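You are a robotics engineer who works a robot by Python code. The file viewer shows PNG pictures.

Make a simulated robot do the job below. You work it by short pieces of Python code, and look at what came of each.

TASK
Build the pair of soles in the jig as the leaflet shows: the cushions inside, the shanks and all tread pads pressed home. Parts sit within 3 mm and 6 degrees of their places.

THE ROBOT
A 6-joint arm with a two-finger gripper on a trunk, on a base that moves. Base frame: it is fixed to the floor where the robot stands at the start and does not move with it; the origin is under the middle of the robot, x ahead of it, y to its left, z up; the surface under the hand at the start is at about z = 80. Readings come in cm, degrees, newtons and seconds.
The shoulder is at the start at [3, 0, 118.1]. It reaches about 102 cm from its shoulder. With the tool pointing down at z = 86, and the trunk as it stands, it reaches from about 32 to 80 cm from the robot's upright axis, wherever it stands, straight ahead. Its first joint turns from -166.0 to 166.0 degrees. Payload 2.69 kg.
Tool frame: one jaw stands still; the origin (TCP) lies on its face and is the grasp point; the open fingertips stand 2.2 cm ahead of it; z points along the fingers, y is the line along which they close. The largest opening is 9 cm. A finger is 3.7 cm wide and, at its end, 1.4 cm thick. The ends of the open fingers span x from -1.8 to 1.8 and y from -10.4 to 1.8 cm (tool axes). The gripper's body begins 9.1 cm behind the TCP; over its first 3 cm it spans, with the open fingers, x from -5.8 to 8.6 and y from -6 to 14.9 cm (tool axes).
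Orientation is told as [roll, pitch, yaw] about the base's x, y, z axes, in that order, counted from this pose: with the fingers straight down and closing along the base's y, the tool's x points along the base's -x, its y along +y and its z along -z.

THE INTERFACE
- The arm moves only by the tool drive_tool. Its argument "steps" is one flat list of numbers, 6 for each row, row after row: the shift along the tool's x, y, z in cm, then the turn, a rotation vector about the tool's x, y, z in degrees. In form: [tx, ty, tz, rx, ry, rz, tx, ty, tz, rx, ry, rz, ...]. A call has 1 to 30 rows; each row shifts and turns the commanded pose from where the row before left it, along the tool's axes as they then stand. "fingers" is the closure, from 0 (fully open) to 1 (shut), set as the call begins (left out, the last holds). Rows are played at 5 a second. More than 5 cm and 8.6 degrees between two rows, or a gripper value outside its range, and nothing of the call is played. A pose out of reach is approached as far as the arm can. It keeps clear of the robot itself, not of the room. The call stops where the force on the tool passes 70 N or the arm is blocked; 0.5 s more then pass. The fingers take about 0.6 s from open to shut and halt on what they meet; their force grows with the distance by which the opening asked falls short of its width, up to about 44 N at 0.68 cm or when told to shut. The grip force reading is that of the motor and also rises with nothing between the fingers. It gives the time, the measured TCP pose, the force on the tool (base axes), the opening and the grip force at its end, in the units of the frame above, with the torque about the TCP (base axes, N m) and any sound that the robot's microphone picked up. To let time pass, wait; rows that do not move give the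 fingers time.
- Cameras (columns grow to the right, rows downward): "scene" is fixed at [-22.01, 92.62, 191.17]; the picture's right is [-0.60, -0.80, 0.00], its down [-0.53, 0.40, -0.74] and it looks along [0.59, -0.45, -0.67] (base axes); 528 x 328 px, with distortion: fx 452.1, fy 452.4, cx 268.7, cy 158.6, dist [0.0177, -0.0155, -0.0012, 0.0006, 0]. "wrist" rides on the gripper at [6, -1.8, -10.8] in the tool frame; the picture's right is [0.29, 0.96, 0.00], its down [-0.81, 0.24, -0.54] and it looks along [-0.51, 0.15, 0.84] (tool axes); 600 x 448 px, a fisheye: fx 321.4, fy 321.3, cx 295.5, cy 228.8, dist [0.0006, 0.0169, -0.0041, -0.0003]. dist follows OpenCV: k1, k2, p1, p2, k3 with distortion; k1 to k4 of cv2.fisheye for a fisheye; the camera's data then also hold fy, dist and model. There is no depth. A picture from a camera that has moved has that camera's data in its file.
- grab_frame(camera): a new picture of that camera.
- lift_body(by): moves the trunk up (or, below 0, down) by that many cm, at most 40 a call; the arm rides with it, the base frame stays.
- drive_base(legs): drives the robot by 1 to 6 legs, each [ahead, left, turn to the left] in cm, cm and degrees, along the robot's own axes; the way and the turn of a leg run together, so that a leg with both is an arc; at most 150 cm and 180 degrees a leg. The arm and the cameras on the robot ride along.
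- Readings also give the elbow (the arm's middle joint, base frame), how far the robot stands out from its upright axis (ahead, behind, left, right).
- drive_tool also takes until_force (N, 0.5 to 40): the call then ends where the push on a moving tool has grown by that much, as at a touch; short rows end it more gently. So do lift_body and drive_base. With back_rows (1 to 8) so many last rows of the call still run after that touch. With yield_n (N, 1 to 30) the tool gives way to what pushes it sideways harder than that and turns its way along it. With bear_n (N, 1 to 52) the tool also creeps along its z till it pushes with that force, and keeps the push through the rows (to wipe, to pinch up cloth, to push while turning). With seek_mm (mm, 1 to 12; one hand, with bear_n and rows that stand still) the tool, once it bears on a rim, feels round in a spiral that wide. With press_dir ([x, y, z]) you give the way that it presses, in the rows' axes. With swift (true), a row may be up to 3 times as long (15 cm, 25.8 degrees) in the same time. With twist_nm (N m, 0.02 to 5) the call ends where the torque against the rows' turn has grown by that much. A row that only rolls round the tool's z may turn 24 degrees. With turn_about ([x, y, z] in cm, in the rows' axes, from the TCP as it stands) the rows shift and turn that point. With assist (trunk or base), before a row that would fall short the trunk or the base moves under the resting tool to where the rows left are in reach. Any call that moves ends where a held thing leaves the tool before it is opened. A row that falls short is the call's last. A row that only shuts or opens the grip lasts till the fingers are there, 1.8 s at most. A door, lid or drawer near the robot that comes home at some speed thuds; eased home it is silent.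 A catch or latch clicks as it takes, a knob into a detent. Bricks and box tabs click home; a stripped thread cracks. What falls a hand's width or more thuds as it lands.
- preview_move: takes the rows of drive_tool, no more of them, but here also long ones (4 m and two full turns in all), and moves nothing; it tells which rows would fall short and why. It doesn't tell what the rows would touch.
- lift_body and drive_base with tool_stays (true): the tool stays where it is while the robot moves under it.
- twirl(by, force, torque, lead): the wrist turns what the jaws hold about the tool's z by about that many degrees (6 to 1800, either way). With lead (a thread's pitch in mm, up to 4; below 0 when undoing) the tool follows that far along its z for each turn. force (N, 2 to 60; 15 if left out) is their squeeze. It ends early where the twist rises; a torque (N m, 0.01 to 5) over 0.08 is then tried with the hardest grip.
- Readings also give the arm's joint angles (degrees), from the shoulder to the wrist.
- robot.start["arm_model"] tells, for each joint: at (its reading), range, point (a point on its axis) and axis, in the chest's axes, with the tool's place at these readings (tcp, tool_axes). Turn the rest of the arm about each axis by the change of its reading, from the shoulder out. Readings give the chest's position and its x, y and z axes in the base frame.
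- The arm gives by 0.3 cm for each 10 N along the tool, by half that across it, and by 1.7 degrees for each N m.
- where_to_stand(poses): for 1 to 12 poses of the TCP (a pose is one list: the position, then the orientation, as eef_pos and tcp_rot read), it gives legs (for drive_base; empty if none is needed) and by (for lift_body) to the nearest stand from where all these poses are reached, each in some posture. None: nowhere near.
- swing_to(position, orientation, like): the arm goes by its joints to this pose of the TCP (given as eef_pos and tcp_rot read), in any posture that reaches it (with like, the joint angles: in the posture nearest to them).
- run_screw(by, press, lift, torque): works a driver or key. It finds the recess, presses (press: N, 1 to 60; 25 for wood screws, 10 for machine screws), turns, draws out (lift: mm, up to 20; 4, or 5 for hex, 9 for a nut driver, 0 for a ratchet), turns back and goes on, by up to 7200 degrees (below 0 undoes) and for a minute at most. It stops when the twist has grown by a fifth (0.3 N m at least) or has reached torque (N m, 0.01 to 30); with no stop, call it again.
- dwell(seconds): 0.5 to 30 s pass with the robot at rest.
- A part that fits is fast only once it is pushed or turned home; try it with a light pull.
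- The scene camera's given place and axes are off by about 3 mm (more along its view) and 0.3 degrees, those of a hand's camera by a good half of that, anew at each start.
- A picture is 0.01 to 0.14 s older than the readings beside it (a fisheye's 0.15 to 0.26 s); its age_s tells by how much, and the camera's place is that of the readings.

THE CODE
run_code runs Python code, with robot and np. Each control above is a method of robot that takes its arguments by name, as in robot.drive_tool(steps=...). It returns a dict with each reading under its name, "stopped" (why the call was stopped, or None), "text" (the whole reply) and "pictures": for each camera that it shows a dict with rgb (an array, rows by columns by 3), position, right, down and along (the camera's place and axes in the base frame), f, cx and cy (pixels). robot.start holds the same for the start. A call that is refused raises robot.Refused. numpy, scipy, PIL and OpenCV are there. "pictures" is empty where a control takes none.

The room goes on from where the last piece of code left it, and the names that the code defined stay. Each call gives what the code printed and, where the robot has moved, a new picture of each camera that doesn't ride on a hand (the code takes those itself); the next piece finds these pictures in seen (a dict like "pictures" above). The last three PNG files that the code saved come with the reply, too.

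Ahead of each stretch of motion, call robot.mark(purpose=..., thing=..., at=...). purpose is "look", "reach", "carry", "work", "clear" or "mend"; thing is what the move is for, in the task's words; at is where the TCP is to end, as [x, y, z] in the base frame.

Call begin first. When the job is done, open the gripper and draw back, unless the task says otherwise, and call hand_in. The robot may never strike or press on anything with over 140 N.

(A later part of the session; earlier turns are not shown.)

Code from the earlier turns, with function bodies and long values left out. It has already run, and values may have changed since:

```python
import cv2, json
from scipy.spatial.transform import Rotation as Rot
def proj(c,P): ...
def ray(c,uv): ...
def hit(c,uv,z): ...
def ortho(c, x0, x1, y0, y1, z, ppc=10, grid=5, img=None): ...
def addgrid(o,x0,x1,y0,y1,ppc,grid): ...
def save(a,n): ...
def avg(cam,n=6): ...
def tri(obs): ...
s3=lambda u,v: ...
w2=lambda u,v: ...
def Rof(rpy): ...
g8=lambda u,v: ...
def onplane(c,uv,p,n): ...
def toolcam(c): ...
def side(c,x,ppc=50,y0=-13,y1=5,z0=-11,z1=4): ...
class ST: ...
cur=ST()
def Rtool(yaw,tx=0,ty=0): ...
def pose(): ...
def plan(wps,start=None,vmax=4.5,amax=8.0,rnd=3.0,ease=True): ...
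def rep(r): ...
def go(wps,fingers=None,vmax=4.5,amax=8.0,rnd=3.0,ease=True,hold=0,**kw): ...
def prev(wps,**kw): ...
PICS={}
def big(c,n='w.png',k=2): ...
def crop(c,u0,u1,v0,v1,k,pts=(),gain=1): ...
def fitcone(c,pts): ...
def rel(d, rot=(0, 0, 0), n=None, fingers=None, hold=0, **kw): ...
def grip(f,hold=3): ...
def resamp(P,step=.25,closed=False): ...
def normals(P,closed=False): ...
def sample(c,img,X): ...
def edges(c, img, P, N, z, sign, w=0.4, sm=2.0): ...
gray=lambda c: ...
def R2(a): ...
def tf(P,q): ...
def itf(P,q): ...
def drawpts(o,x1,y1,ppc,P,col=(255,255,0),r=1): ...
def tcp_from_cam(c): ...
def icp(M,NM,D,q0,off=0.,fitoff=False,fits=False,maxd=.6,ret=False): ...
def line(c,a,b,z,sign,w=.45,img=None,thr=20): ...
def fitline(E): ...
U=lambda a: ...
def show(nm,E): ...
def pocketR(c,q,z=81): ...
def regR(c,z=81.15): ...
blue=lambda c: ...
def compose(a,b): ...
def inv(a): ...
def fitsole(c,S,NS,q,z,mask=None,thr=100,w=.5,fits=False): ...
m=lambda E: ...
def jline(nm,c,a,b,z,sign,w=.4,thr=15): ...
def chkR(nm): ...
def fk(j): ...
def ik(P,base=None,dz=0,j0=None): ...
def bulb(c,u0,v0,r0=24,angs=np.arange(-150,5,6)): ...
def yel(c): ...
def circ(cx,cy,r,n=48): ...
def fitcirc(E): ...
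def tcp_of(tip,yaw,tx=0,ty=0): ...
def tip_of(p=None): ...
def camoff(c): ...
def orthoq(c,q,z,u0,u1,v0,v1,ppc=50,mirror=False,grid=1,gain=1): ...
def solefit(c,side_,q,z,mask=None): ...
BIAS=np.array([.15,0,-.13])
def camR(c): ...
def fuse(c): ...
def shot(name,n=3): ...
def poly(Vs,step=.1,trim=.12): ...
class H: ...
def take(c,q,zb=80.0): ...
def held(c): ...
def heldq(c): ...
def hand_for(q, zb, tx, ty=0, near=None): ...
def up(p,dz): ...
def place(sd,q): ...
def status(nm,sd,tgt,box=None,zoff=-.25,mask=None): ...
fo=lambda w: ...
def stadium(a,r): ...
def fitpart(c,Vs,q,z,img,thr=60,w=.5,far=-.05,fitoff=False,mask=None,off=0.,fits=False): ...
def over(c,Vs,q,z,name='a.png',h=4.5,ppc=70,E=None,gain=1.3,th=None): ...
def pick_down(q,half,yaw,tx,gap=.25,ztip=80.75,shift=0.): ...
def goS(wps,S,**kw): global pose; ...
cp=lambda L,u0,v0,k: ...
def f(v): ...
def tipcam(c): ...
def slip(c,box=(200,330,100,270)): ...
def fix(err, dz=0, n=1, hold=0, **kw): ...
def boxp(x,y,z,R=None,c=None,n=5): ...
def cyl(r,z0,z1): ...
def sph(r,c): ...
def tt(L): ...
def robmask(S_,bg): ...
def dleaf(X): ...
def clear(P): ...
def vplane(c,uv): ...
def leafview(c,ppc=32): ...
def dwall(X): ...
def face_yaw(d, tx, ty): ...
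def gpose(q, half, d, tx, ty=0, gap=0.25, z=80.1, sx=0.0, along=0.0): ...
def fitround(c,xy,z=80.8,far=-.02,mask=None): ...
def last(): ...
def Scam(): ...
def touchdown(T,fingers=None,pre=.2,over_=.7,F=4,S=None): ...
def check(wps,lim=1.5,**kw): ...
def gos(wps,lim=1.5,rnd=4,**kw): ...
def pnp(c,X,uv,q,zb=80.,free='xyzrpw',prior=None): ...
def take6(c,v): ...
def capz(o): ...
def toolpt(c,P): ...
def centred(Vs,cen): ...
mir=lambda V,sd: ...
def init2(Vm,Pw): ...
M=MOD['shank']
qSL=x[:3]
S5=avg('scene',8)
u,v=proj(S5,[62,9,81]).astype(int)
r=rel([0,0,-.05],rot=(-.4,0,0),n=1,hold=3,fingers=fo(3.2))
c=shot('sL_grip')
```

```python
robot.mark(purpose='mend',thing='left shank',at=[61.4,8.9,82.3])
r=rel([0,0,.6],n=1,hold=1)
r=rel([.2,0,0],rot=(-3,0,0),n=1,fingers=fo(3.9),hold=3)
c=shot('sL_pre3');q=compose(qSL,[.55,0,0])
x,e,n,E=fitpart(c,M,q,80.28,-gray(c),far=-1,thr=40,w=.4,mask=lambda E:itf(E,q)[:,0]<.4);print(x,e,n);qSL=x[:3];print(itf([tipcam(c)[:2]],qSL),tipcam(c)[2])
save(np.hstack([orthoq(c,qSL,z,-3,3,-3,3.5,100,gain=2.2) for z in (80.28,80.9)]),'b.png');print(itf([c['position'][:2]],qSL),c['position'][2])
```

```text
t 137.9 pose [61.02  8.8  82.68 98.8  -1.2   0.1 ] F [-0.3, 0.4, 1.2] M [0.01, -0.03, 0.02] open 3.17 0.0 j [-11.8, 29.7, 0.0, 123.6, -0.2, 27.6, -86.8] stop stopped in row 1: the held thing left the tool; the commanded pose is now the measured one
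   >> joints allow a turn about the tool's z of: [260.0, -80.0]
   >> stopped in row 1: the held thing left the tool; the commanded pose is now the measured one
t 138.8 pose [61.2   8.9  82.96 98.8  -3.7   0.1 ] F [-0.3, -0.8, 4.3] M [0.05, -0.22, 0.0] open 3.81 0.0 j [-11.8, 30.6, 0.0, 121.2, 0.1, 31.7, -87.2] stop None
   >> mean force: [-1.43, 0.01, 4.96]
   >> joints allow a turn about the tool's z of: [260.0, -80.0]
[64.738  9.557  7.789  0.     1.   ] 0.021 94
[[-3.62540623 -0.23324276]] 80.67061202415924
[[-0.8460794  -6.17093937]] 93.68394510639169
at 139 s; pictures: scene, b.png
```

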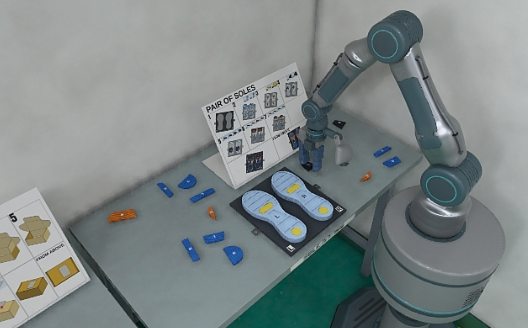

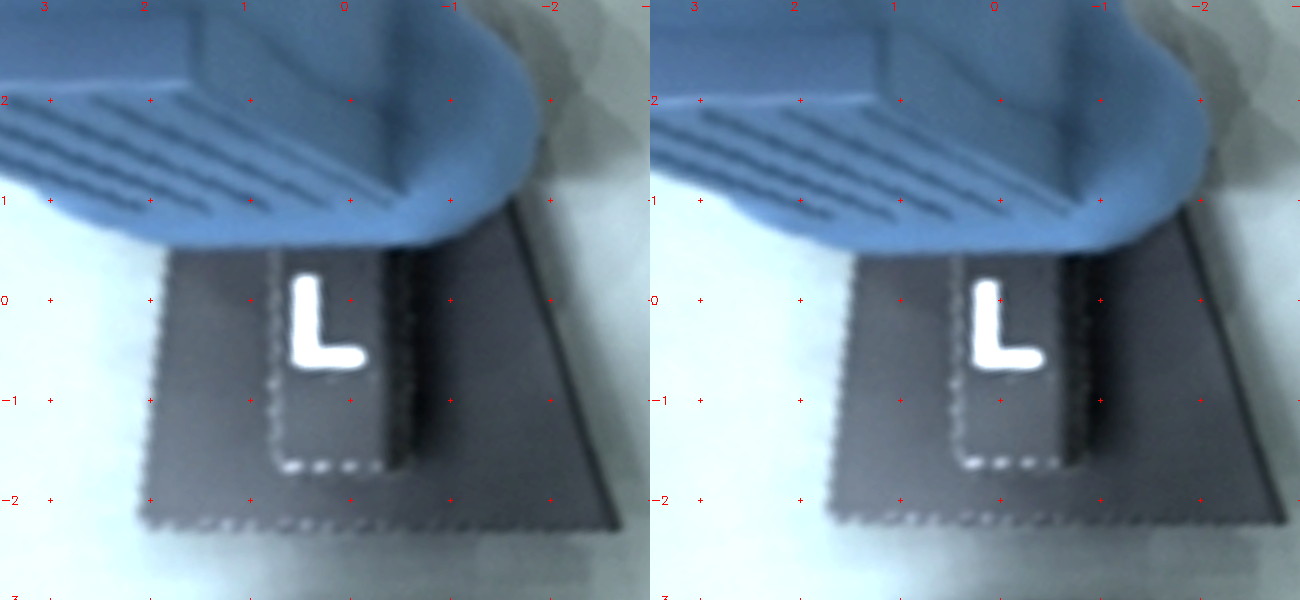

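```python
r=rel([0,0,.9],n=1,hold=2,fingers=fo(3.8))
c=shot('sL_pre4');q=qSL.copy()
x,e,n,E=fitpart(c,M,q,80.28,-gray(c),far=-1,thr=40,w=.4,mask=lambda E:itf(E,q)[:,0]<.3);print(x,e,n);qSL=x[:3];print(itf([tipcam(c)[:2]],qSL),tipcam(c)[2])
T=gpose(qSL,2.32,qSL[2]+90,-4.2,0,z=80.0,gap=.2,along=-.15)
r=goS([up(T,1.35)],Scam(),vmax=1.2,hold=2)
c=shot('sL_pre5');q=qSL.copy()
x,e,n,E=fitpart(c,M,q,80.28,-gray(c),far=-1,thr=40,w=.4,mask=lambda E:itf(E,q)[:,0]<.8);print(x,e,n);qSL=x[:3];print(itf([tipcam(c)[:2]],qSL),tipcam(c)[2],itf([toolpt(c,capz(cur.r['opening']))[:2]],qSL))
save(crop(c,130,380,90,300,4,gain=2.5),'a.png')
```

```text
t 139.7 pose [61.07  8.84 83.61 98.8  -4.    0.  ] F [0.0, -0.3, 0.3] M [-0.01, -0.02, 0.02] open 3.83 0.1 j [-11.8, 29.8, 0.0, 121.1, 0.2, 33.0, -87.2] stop None
   >> mean force: [0.2, -0.15, 0.0]
   >> joints allow a turn about the tool's z of: [260.0, -80.0]
[64.73   9.536  7.731  0.     1.   ] 0.019 120
[[-3.70210541 -0.21265004]] 81.38734626618141
t 140.5 pose [62.28  9.02 83.63 97.69 -4.3   0.3 ] F [0.8, -0.2, -0.2] M [-0.01, 0.0, 0.02] open 3.83 0.1 j [-11.7, 31.0, 0.0, 118.8, 0.2, 34.4, -86.2] stop None
   >> mean force: [0.21, -0.08, -0.28]
   >> joints allow a turn about the tool's z of: [260.0, -80.0]
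[64.64   9.597  7.946  0.     1.   ] 0.026 137
[[-2.44902622 -0.24518178]] 81.33055471473288 [[ 2.71813506 -0.265195  ]]
at 141 s; pictures: scene, a.png
```

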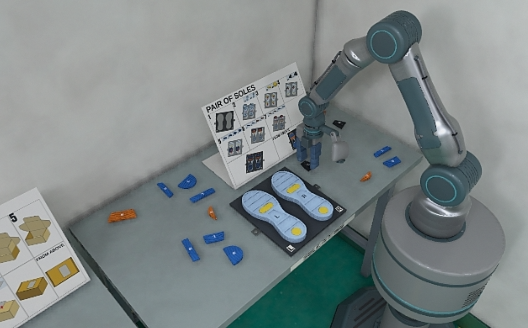

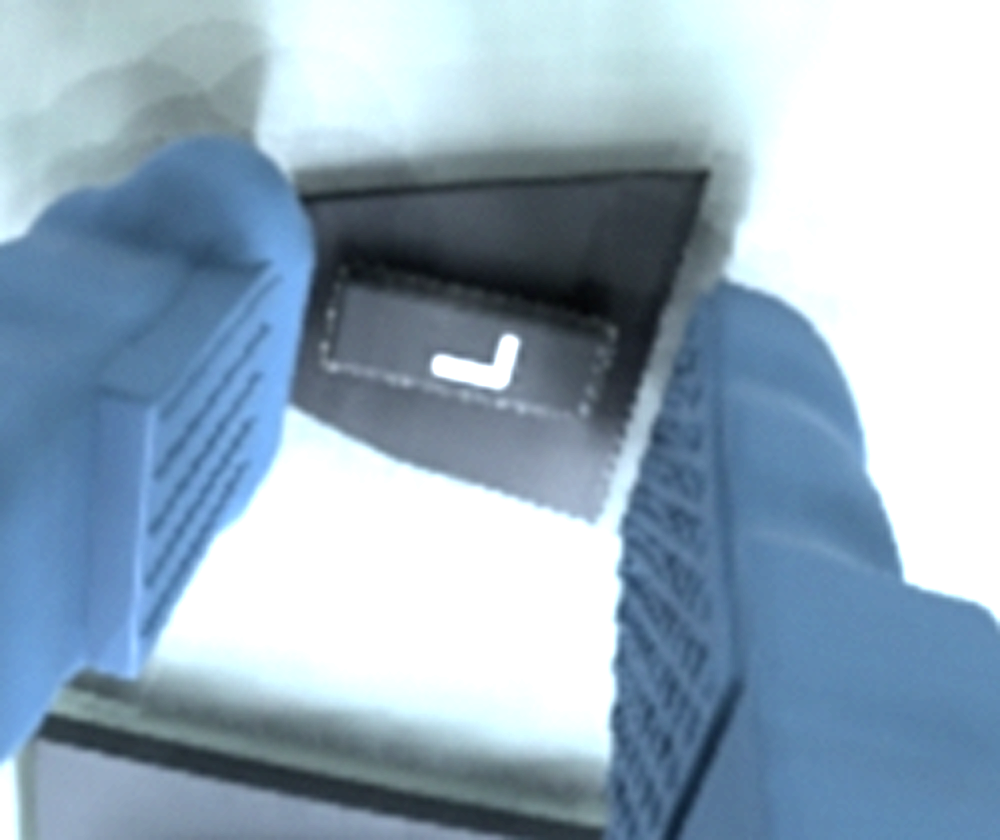

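```python
r=rel([-.07,0,-.8],n=1)
r=rel([0,0,-1.1],n=5,until_force=3)
r=rel([0,0,-.08],n=1,hold=2)
c=shot('sL_low4');save(crop(c,130,380,90,300,4,gain=2.5),'a.png');print(tipcam(c),toolpt(c,capz(3.83))[2]-.98)
```

```text
t 141.2 pose [62.23  9.03 82.8  97.79 -4.3   0.3 ] F [0.7, -0.1, -0.7] M [-0.04, -0.01, -0.02] open 3.83 0.1 j [-11.7, 31.9, 0.0, 118.9, 0.2, 33.3, -86.3] stop None
   >> joints allow a turn about the tool's z of: [260.0, -80.0]
t 142.3 pose [62.24  9.08 82.48 97.79 -4.2   0.2 ] F [0.0, -0.7, 1.1] M [0.01, -0.06, -0.06] open 3.83 0.2 j [-11.7, 32.3, 0.0, 119.0, 0.2, 32.7, -86.3] stop stopped in row 3: the force on the tool changed by as much as was asked; the commanded pose now lies on the row's line, as far along as the tool got
   >> joints allow a turn about the tool's z of: [260.0, -80.0]
   >> stopped in row 3: the force on the tool changed by as much as was asked; the commanded pose now lies on the row's line, as far along as the tool got
t 143.0 pose [62.22  9.1  82.45 97.79 -4.    0.2 ] F [0.2, -1.1, 3.7] M [0.02, -0.17, -0.03] open 3.83 0.1 j [-11.8, 32.2, 0.0, 119.1, 0.2, 32.5, -86.2] stop None
   >> mean force: [0.92, -0.63, 2.78]
   >> joints allow a turn about the tool's z of: [260.0, -80.0]
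[62.20255692  9.02792895 80.17362599] 80.39584142736895
at 143 s; pictures: scene, a.png
```

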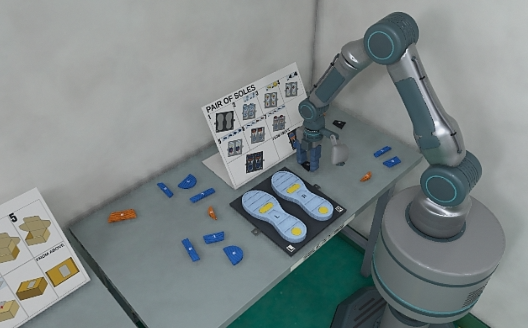

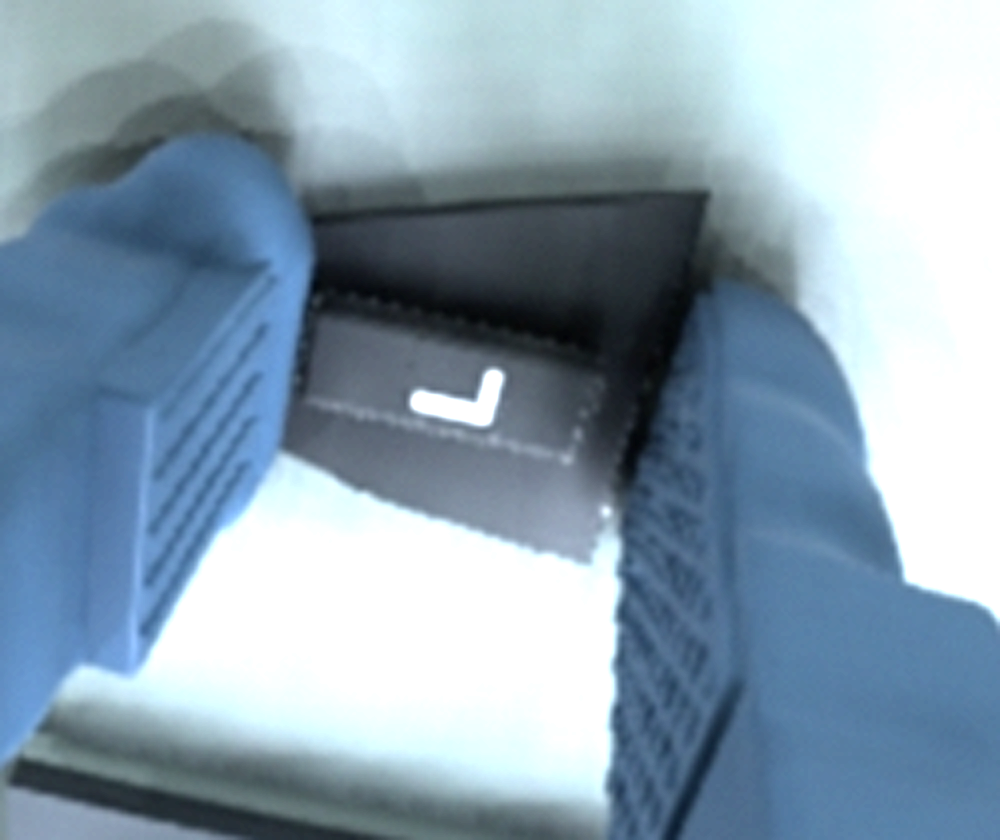

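```python
r=rel([0,0,-.2],rot=(.7,0,0),n=1,hold=1)
grip(fo(3.35),3)
c=shot('sL_grip2',1);save(crop(c,130,380,90,300,4,gain=2.5),'a.png');print(tipcam(c),toolpt(c,capz(cur.r['opening']))[2]-.98)
```

```text
t 143.8 pose [62.34  9.08 82.28 97.8  -3.2  -0.  ] F [-0.4, -0.2, 5.2] M [0.07, -0.21, 0.02] open 3.79 0.0 j [-11.6, 32.1, 0.0, 119.6, 0.5, 31.3, -86.7] stop None
   >> joints allow a turn about the tool's z of: [260.0, -80.0]
t 144.8 pose [62.37  9.1  82.68 97.69 -2.5   0.3 ] F [-0.5, 0.5, 13.2] M [0.05, -0.54, 0.0] open 3.45 5.4 j [-11.9, 31.6, 0.0, 119.9, -0.3, 30.8, -85.7] stop None
   >> mean force: [-0.69, -0.65, 10.51]
   >> joints allow a turn about the tool's z of: [260.0, -80.0]
[62.37074563  9.02202852 80.34970121] 80.71356503347852
at 145 s; pictures: scene, a.png
```

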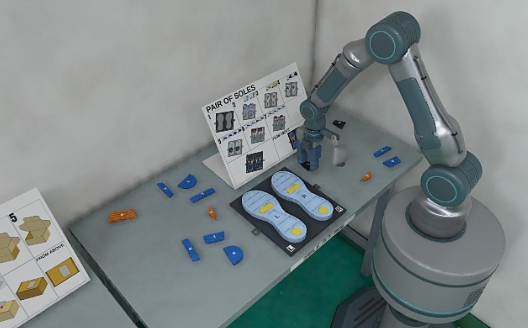

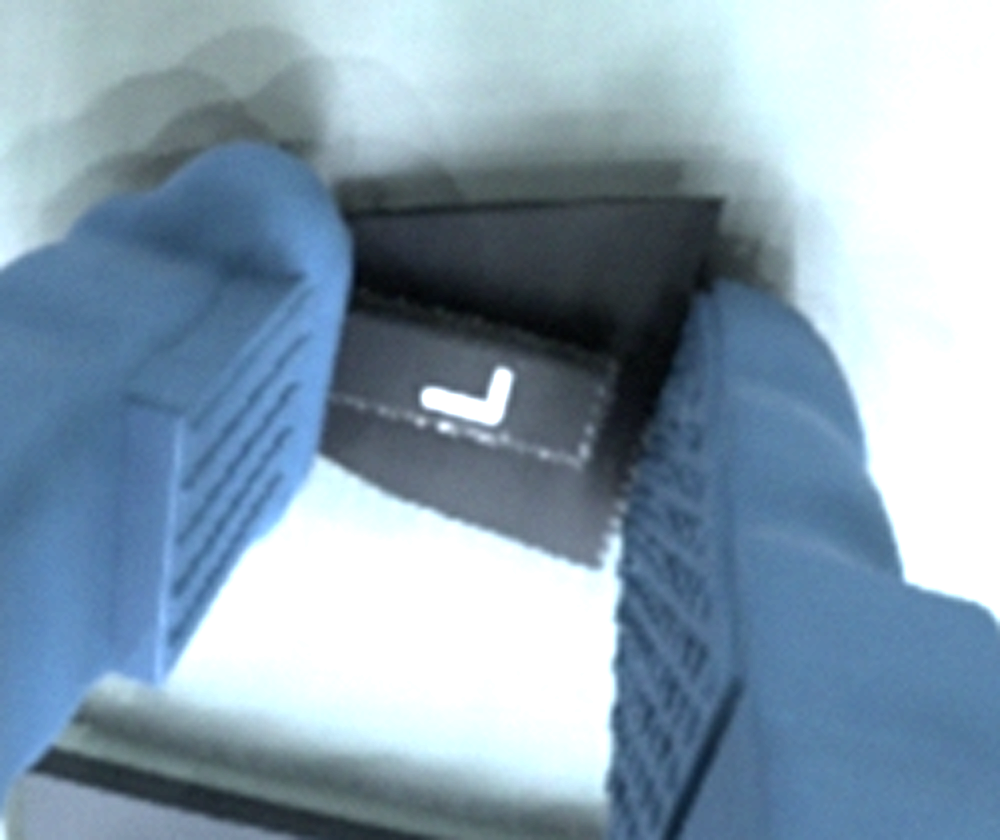

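```python
def capz(o):
    y=o+1.08;return np.array([0,-y,-8.7+np.sqrt(9.36**2-(y-4.5)**2)])
robot.mark(purpose='mend',thing='left shank',at=[54.3,8.0,82.6])
r=rel([0,0,.45],n=1,fingers=fo(3.9),hold=1)
d=R2(7.9)@[-8,0]
r=rel([d[0],d[1],0],n=6)
p=pose();q=np.r_[tf([[-7.9,0]],qSL)[0],qSL[2]]
T=gpose(q,2.3,q[2]-90,-4.5,0,z=83,gap=.3,along=.15);print(T,clear(up(T,-3)))
r=gos([up(p,3.5),up(T,1.0),T],hold=2,rnd=1.5,fingers=fo(4.4))
c=shot('sL_A');x,e,n,E=fitpart(c,M,q,80.3,-gray(c),far=-1,thr=40,w=.6);print(x,e,n);qSL=x[:3];over(c,M,qSL,80.3,'b.png',E=E,gain=2.2,h=3.5,ppc=100)
save(np.hstack([orthoq(c,qSL,z,-3,3,-3,3.5,100,gain=2.2) for z in (80.3,80.9)]),'a.png')
```

```text
t 145.4 pose [62.33  9.05 82.63 97.9  -3.4  -0.  ] F [-0.5, 0.4, -0.8] M [-0.02, 0.01, -0.02] open 3.94 0.0 j [-11.6, 31.8, 0.0, 119.6, 0.5, 31.9, -86.6] stop None
   >> joints allow a turn about the tool's z of: [260.0, -80.0]
t 147.1 pose [54.52  7.79 82.88 97.8  -2.7  -0.1 ] F [3.0, -0.4, 7.3] M [0.03, -0.44, -0.05] open 3.96 2.1 j [-12.3, 25.1, 0.0, 133.6, 0.5, 23.8, -85.9] stop None
   >> joints allow a turn about the tool's z of: [260.0, -80.0]
[ 59.09066959   8.69190803  85.32321813 -82.054       -4.5          0.        ] (np.float64(5.2), 'lamp', np.float64(22.6), 'lamp')
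rows 25 leaf 6.6 lamp wall 22.6 lamp ikerr 0 jmin [-12.3  21.3 130.   -0.7  22.  -86.6] jmax [-10.   25.5 133.1   8.1  29.7  95. ]
t 152.8 pose [ 58.97   8.87  85.02 -81.99  -3.6   -0.2 ] F [0.3, 1.0, -0.3] M [-0.01, 0.01, -0.01] open 4.4 0.2 j [-12.7, 23.5, 0.0, 130.0, -1.3, 22.9, 95.9] stop None
   >> mean force: [0.26, -0.29, 0.15]
   >> joints allow a turn about the tool's z of: [70.0, -270.0]
[57.381  8.426 13.895  0.     1.   ] 0.038 61
at 153 s; pictures: scene, b.png, a.png
```

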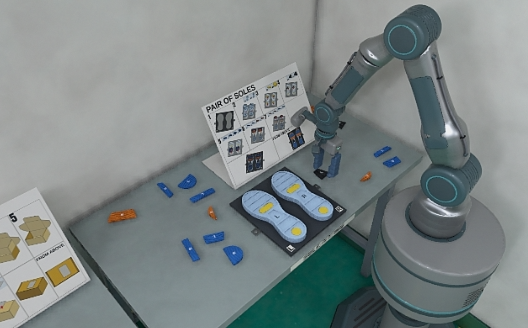

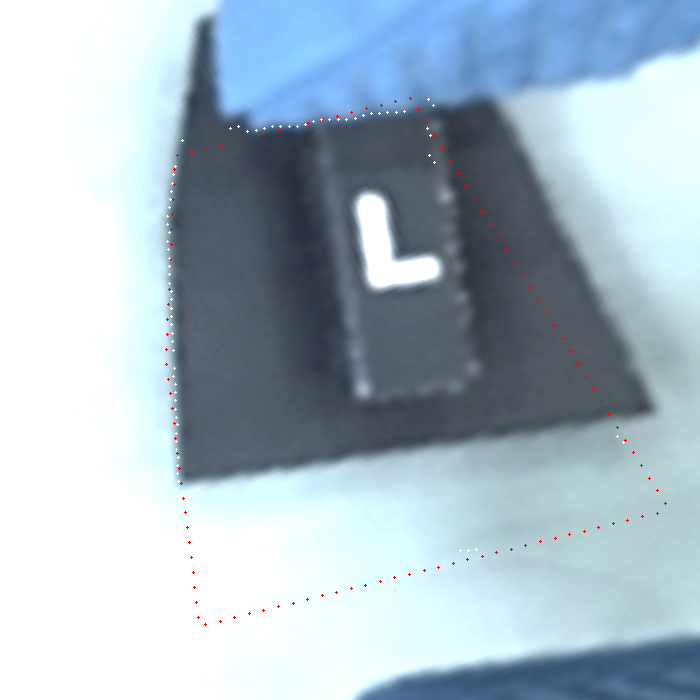

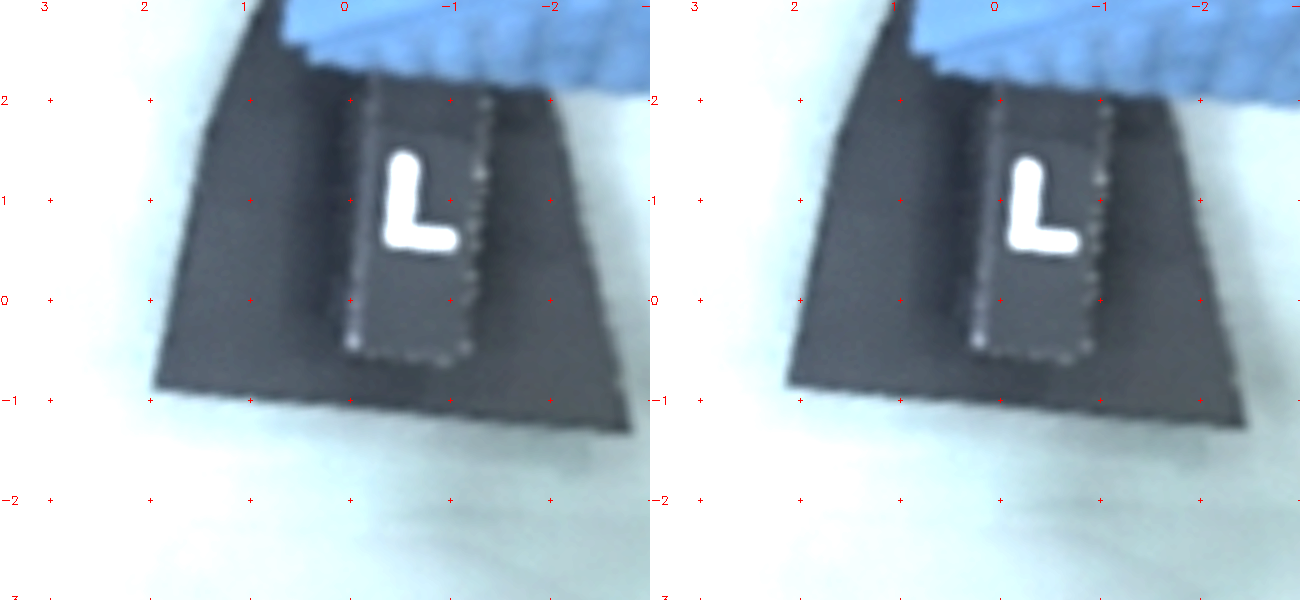

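```python
q=init2([M[0],M[4]],[(56.78,5.38),(56.03,10.13)])
x,e,n,E=fitpart(c,M,q,80.3,-gray(c),far=-1,thr=40,w=.25,mask=lambda E:itf(E,q)[:,0]<.8);print(x,e,n);qSL=x[:3]
T=gpose(qSL,2.3,qSL[2]-90,-4.6,0,z=80.0,gap=.17,along=.1)
r=goS([up(T,1.3)],Scam(),vmax=1.2,hold=2,fingers=fo(4.12))
c=shot('sL_A2');x,e,n,E=fitpart(c,M,qSL,80.3,-gray(c),far=-1,thr=40,w=.35);print(x,e,n);qSL=x[:3];over(c,M,qSL,80.3,'b.png',E=E,gain=2.2,h=3.5,ppc=100)
print(itf([tipcam(c)[:2]],qSL),tipcam(c)[2],itf([toolpt(c,capz(cur.r['opening']))[:2]],qSL))
```

```text
[58.633  8.395  8.739  0.     1.   ] 0.012 135
t 154.2 pose [ 60.78   8.63  83.47 -81.5   -4.6    0.1 ] F [0.5, 0.0, 0.3] M [-0.01, 0.01, 0.0] open 4.07 0.0 j [-11.7, 26.8, 0.0, 127.9, -0.4, 20.6, 93.5] stop None
   >> mean force: [0.14, -0.02, -0.05]
   >> joints allow a turn about the tool's z of: [80.0, -260.0]
[58.581  8.313  8.576  0.     1.   ] 0.023 169
[[ 2.54290708 -0.07717528]] 81.20555376718409 [[-2.71284259 -0.07796438]]
at 154 s; pictures: scene, b.png
```

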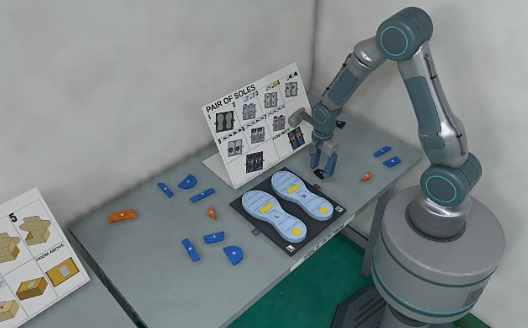

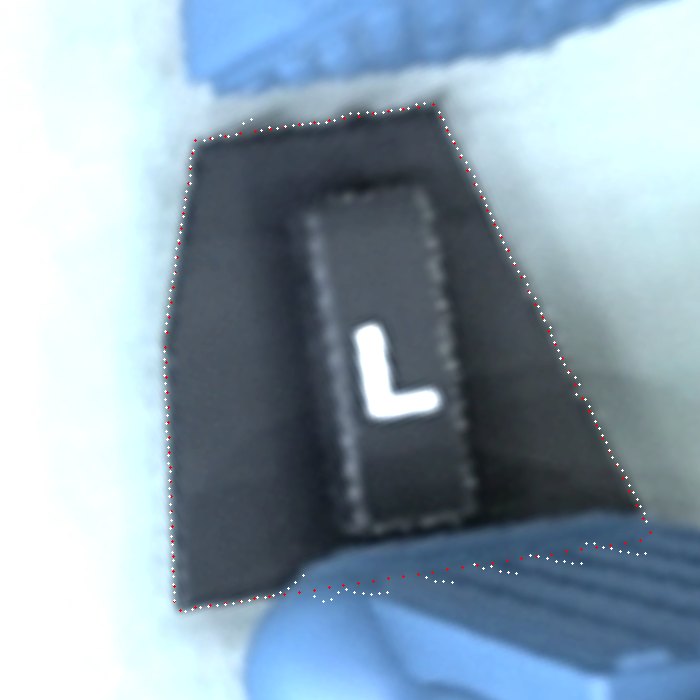

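```python
import inspect
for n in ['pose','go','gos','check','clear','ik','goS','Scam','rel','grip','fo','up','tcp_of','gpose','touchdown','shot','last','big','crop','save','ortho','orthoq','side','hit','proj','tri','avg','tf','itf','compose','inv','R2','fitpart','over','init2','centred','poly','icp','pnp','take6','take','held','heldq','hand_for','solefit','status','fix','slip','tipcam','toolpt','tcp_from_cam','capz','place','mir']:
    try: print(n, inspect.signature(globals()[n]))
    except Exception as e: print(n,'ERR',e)
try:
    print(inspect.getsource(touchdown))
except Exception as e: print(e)
print(BIAS)
c=shot('sA0')
print(type(c), c.keys() if hasattr(c,'keys') else '')
from PIL import Image
Image.fromarray(c['rgb']).resize((1200,896),Image.LANCZOS).save('a.png')
```

```text
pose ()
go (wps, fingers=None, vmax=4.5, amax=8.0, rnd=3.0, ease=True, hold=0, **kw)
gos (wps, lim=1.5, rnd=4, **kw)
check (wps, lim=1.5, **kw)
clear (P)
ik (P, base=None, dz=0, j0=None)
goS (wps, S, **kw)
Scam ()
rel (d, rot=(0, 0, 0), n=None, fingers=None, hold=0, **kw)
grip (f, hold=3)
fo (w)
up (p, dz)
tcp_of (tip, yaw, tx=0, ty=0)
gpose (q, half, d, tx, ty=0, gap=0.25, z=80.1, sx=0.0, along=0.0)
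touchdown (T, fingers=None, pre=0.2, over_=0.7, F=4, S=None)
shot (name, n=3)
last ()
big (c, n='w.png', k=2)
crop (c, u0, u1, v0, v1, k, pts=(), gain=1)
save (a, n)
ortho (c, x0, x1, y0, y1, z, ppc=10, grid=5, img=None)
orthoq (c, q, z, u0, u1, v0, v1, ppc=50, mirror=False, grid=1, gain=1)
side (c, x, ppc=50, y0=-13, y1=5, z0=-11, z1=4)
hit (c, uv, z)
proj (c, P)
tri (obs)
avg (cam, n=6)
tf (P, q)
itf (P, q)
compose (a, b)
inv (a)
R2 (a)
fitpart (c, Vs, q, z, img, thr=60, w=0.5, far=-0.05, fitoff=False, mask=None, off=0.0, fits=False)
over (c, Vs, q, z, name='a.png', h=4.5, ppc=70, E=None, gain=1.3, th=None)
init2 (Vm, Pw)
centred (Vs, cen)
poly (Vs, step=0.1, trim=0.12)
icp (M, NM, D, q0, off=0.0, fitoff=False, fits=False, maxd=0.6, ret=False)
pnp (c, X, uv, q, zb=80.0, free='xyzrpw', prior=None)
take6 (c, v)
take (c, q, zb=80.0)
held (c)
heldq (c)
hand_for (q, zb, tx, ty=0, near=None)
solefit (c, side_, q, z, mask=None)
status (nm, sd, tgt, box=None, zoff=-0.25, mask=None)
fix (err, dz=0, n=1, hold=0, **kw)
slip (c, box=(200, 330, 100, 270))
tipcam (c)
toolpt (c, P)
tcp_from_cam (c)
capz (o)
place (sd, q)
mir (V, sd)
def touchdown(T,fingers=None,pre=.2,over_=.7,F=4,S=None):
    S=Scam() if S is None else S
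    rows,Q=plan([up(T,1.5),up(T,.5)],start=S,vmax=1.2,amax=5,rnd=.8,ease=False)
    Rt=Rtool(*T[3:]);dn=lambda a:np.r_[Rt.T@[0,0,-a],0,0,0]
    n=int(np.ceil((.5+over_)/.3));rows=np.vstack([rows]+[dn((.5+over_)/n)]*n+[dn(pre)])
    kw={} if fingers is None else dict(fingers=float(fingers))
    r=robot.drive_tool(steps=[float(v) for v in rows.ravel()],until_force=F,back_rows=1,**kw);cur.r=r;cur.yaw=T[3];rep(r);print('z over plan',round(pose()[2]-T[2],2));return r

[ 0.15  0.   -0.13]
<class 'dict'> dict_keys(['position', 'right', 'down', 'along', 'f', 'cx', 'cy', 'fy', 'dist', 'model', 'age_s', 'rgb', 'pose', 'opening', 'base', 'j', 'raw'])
at 154 s; pictures: a.png
```

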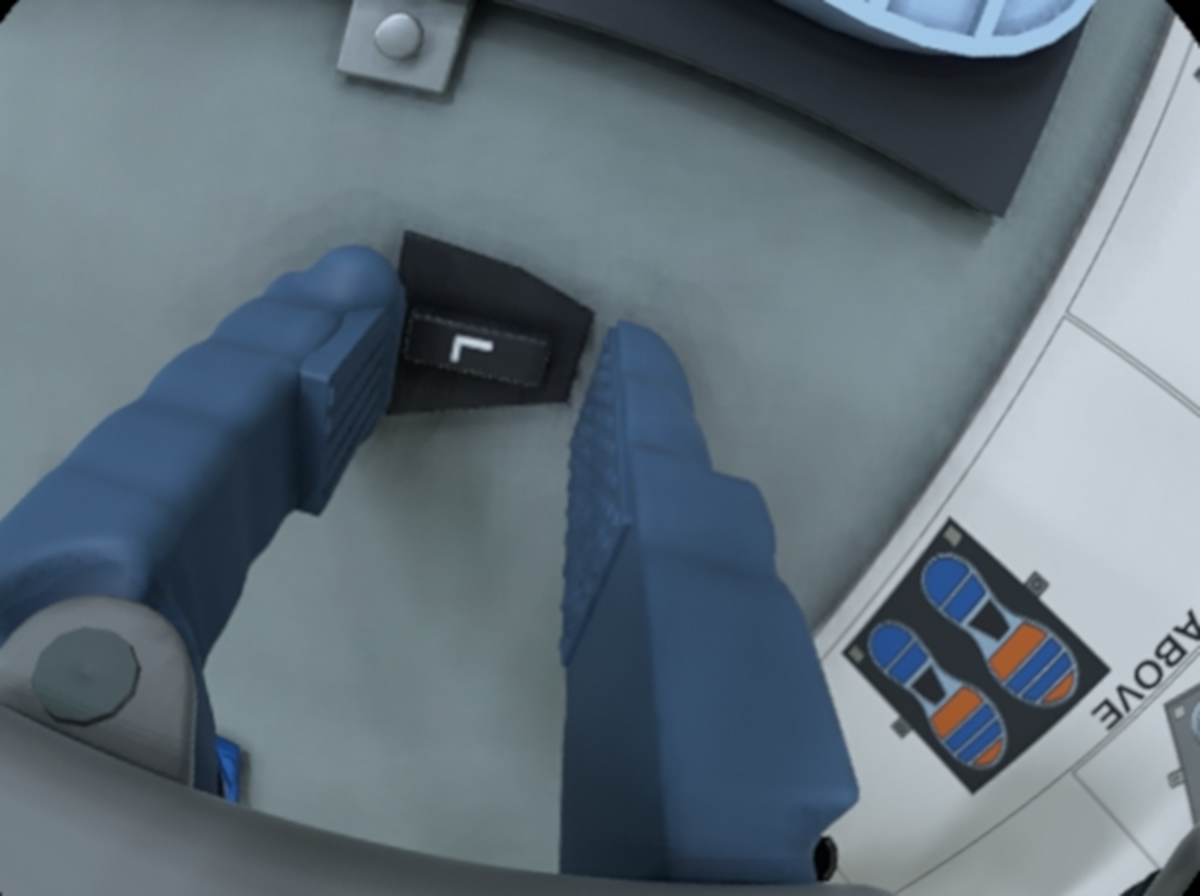

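```python
s=avg('scene');big(s,'s.png',3)
save(side(c,0),'b.png')
print(pose(), tcp_from_cam(c), tipcam(c), toolpt(c,capz(c['opening'])))
```

```text
[ 60.78         8.63        83.47       -81.50401642  -4.59999533   0.10010751] (array([60.93974957,  8.58410279, 83.39873635]), np.float64(-81.46469069482849)) [61.10698313  8.61588888 81.20555377] [55.91011602  7.8313651  82.36578348]
at 154 s; pictures: s.png, b.png
```

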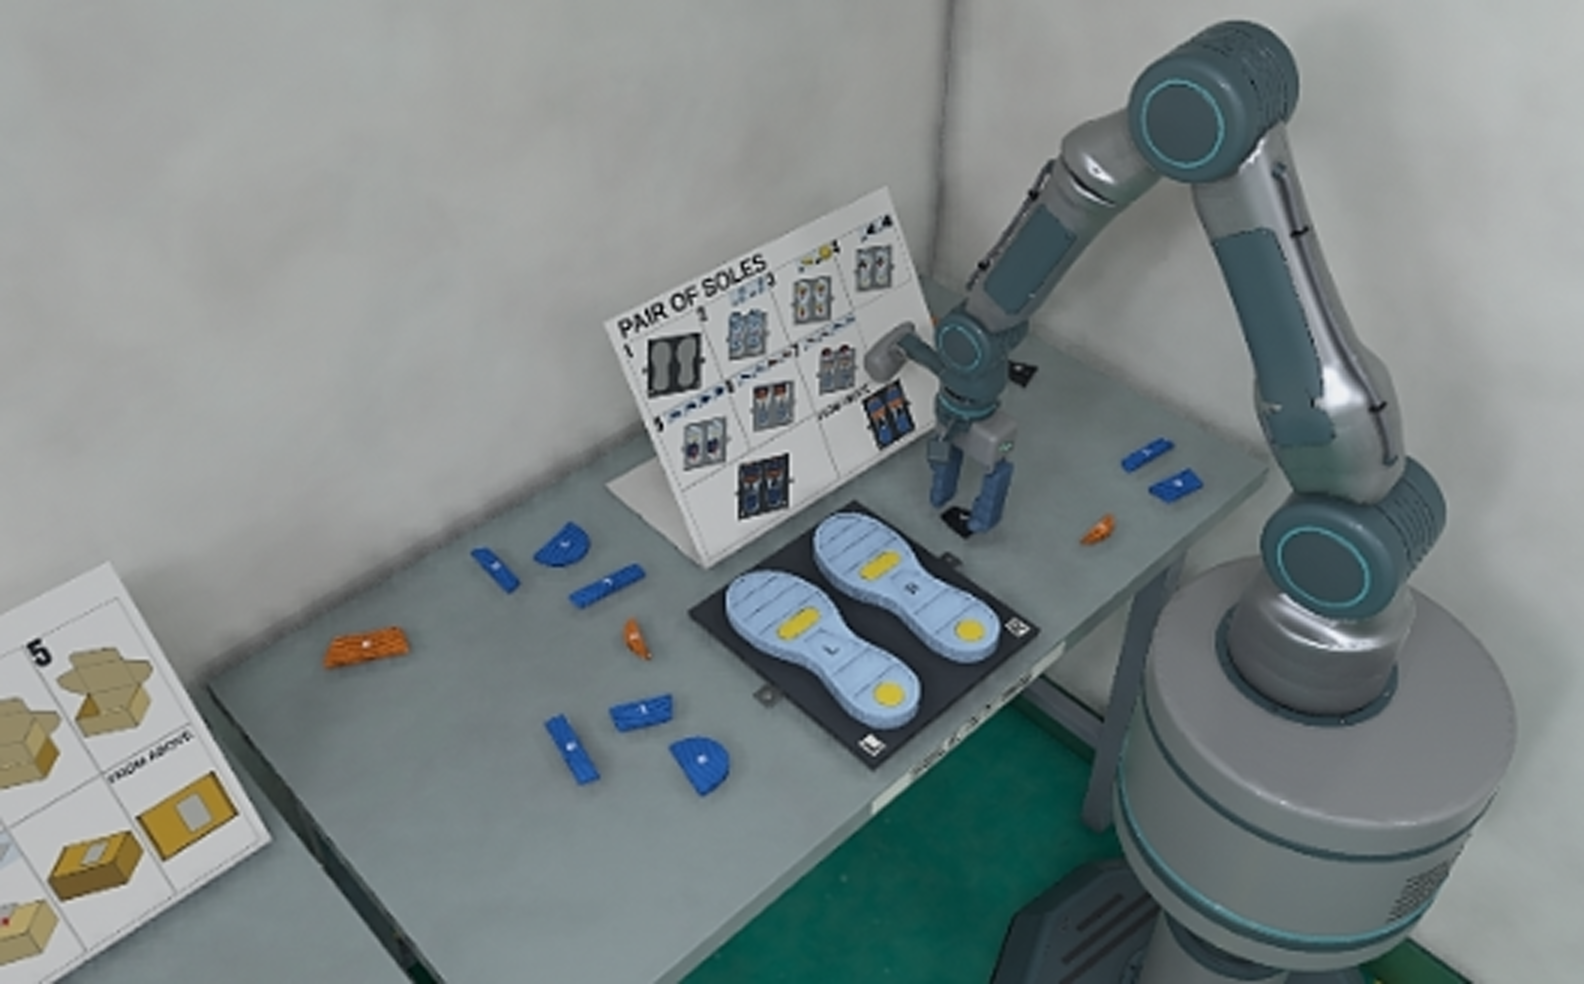

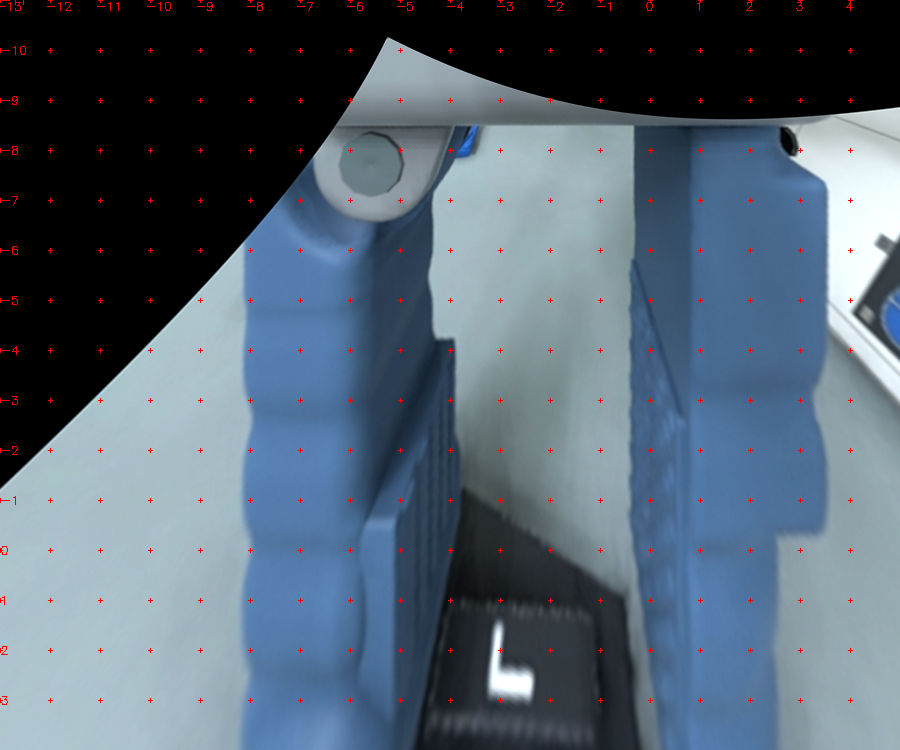

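```python
Rt=Rtool(*pose()[3:]);u=np.r_[R2(qSL[2])@[1,0],0]
dn=lambda a,b=0:np.r_[Rt.T@(np.array([0,0,-a])+b*u),0,0,0]
rows=[dn(.45,-.1),dn(.35),dn(.25),dn(.25),dn(.25),dn(.25),dn(.1),np.zeros(6),np.zeros(6)]
r=robot.drive_tool(steps=[float(v) for v in np.ravel(rows)],until_force=3,back_rows=3);cur.r=r;rep(r)
c=shot('sA1');t=tipcam(c);k=toolpt(c,capz(c['opening']))
print('tip',itf([t[:2]],qSL),t[2],'cap',itf([k[:2]],qSL),k[2])
save(crop(c,130,370,90,270,5,gain=1.5),'a.png')
```

```text
t 156.4 pose [ 60.83   8.58  82.54 -81.51  -4.4    0.2 ] F [0.5, -0.3, 2.2] M [-0.04, 0.12, -0.02] open 4.07 0.0 j [-11.7, 28.2, 0.0, 128.1, -0.5, 19.2, 93.6] stop None
   >> mean force: [0.41, -0.47, 2.62]
   >> joints allow a turn about the tool's z of: [80.0, -260.0]
   >> a touch in row 5; it went on from row 7
tip [[ 2.50467409 -0.057509  ]] 80.19338898041913 cap [[-2.74889764 -0.05953261]] 81.3617305784488
at 156 s; pictures: scene, a.png
```

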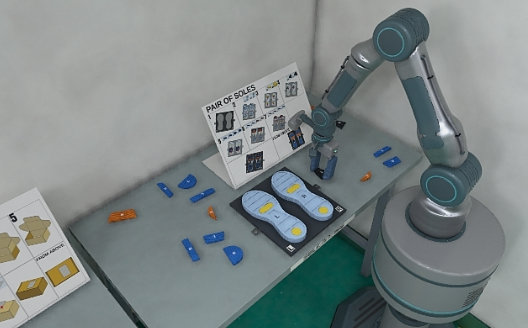

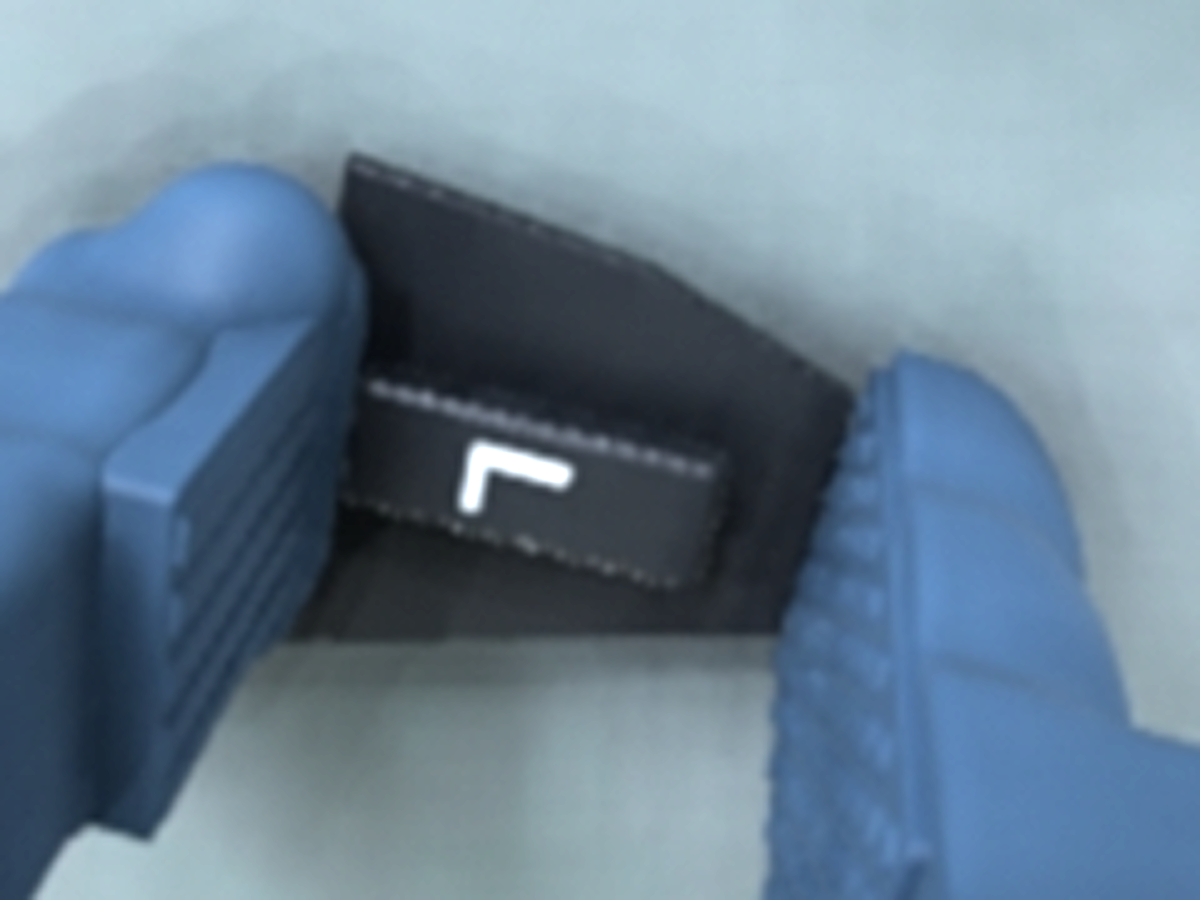

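```python
r=rel([0,0,-.08],fingers=fo(3.62),hold=3)
c=shot('sA2');t=tipcam(c);k=toolpt(c,capz(c['opening']))
print('tip',itf([t[:2]],qSL),t[2],'cap',itf([k[:2]],qSL),k[2])
save(crop(c,130,370,90,270,5,gain=1.5),'a.png')
```

```text
t 157.6 pose [ 60.68   8.66  82.79 -81.6   -3.5    0.  ] F [-0.6, -0.4, 13.7] M [-0.1, 0.61, -0.02] open 3.72 4.1 j [-11.8, 28.1, 0.0, 127.3, -0.7, 21.0, 93.8] stop None
   >> mean force: [-1.2, -0.33, 14.29]
   >> joints allow a turn about the tool's z of: [80.0, -260.0]
tip [[ 2.41073457 -0.04661196]] 80.53290315301871 cap [[-2.4728592  -0.04576942]] 81.78912278153932
at 158 s; pictures: scene, a.png
```

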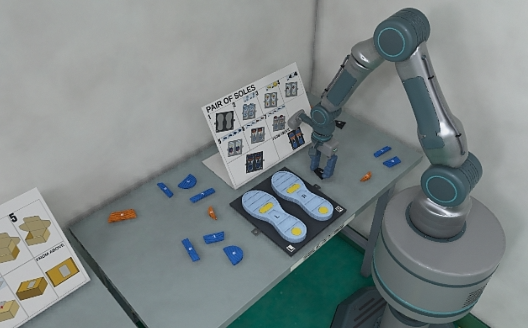

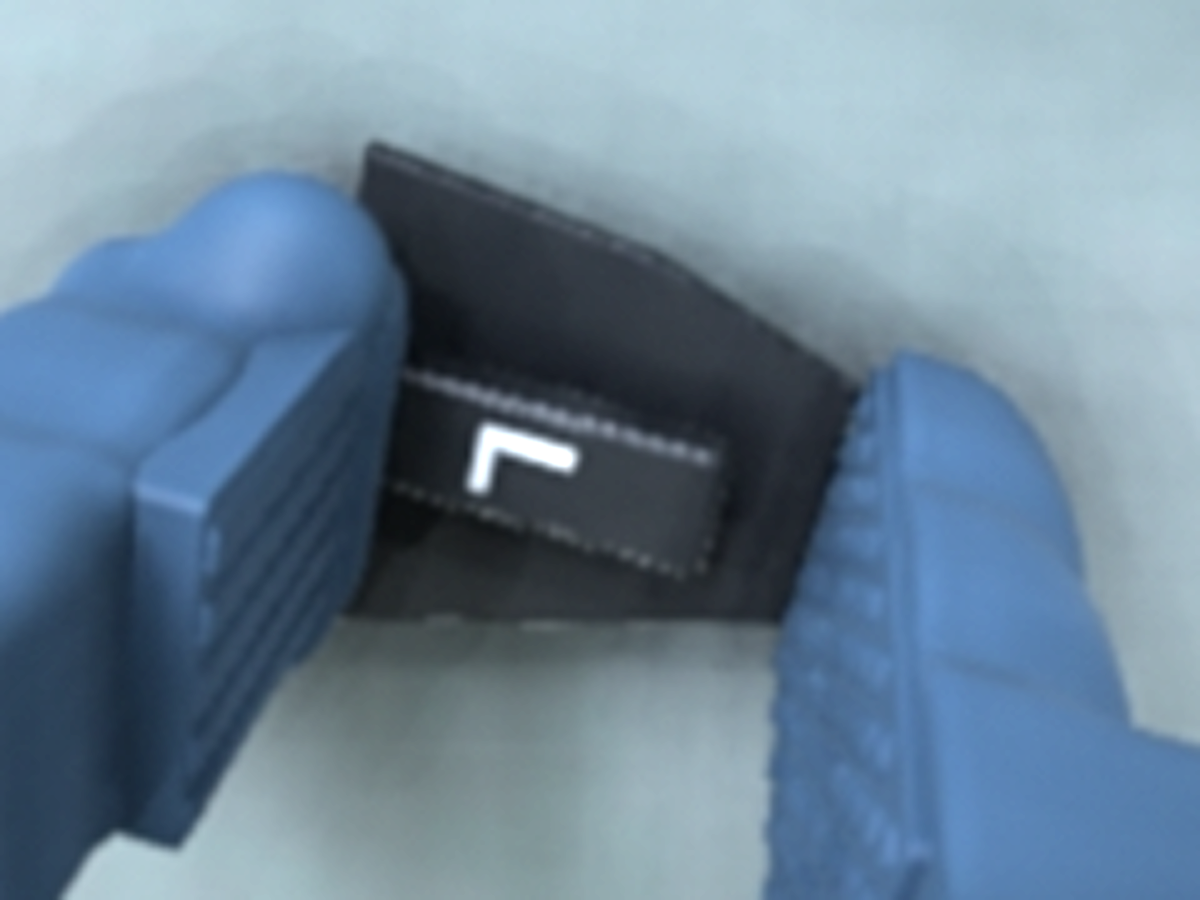

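```python
import scipy.ndimage as ndi
from scipy.optimize import least_squares
c0,c1,c2=PICS['sA0'],PICS['sA1'],PICS['sA2']
print(qSL)
def model3(c,v,col=(255,0,0)):
    Rm=Rot.from_euler('xyz',v[3:],degrees=True).as_matrix()
    F=np.array([[-1.72,-.75],[1.45,-.75],[1.45,.45],[-1.72,.45]])
    X=np.vstack([np.c_[resamp(M,.2,True),np.full(len(resamp(M,.2,True)),z)] for z in (0,.3)]+[np.c_[resamp(F,.2,True),np.full(len(resamp(F,.2,True)),z)] for z in (.3,.9)])
    return proj(c,X@Rm.T+v[:3])
def cropm(c,v,box=(170,330,100,230),k=8,gain=2.2):
    a=c['rgb'][box[2]:box[3],box[0]:box[1]];a=cv2.resize(a,None,fx=k,fy=k,interpolation=cv2.INTER_CUBIC);a=np.clip(a*float(gain),0,255).astype(np.uint8)
    if v is not None:
        for p in model3(c,v): cv2.circle(a,(int((p[0]-box[0]+.5)*k),int((p[1]-box[2]+.5)*k)),2,(255,0,0),-1)
    return a
v0=np.r_[qSL[:2],80,0,0,qSL[2]]
save(cropm(c0,v0),'a.png');save(cropm(c1,v0),'b.png');save(cropm(c2,v0),'c.png')
```

```text
[58.581  8.313  8.576]
at 158 s; pictures: a.png, b.png, c.png
```

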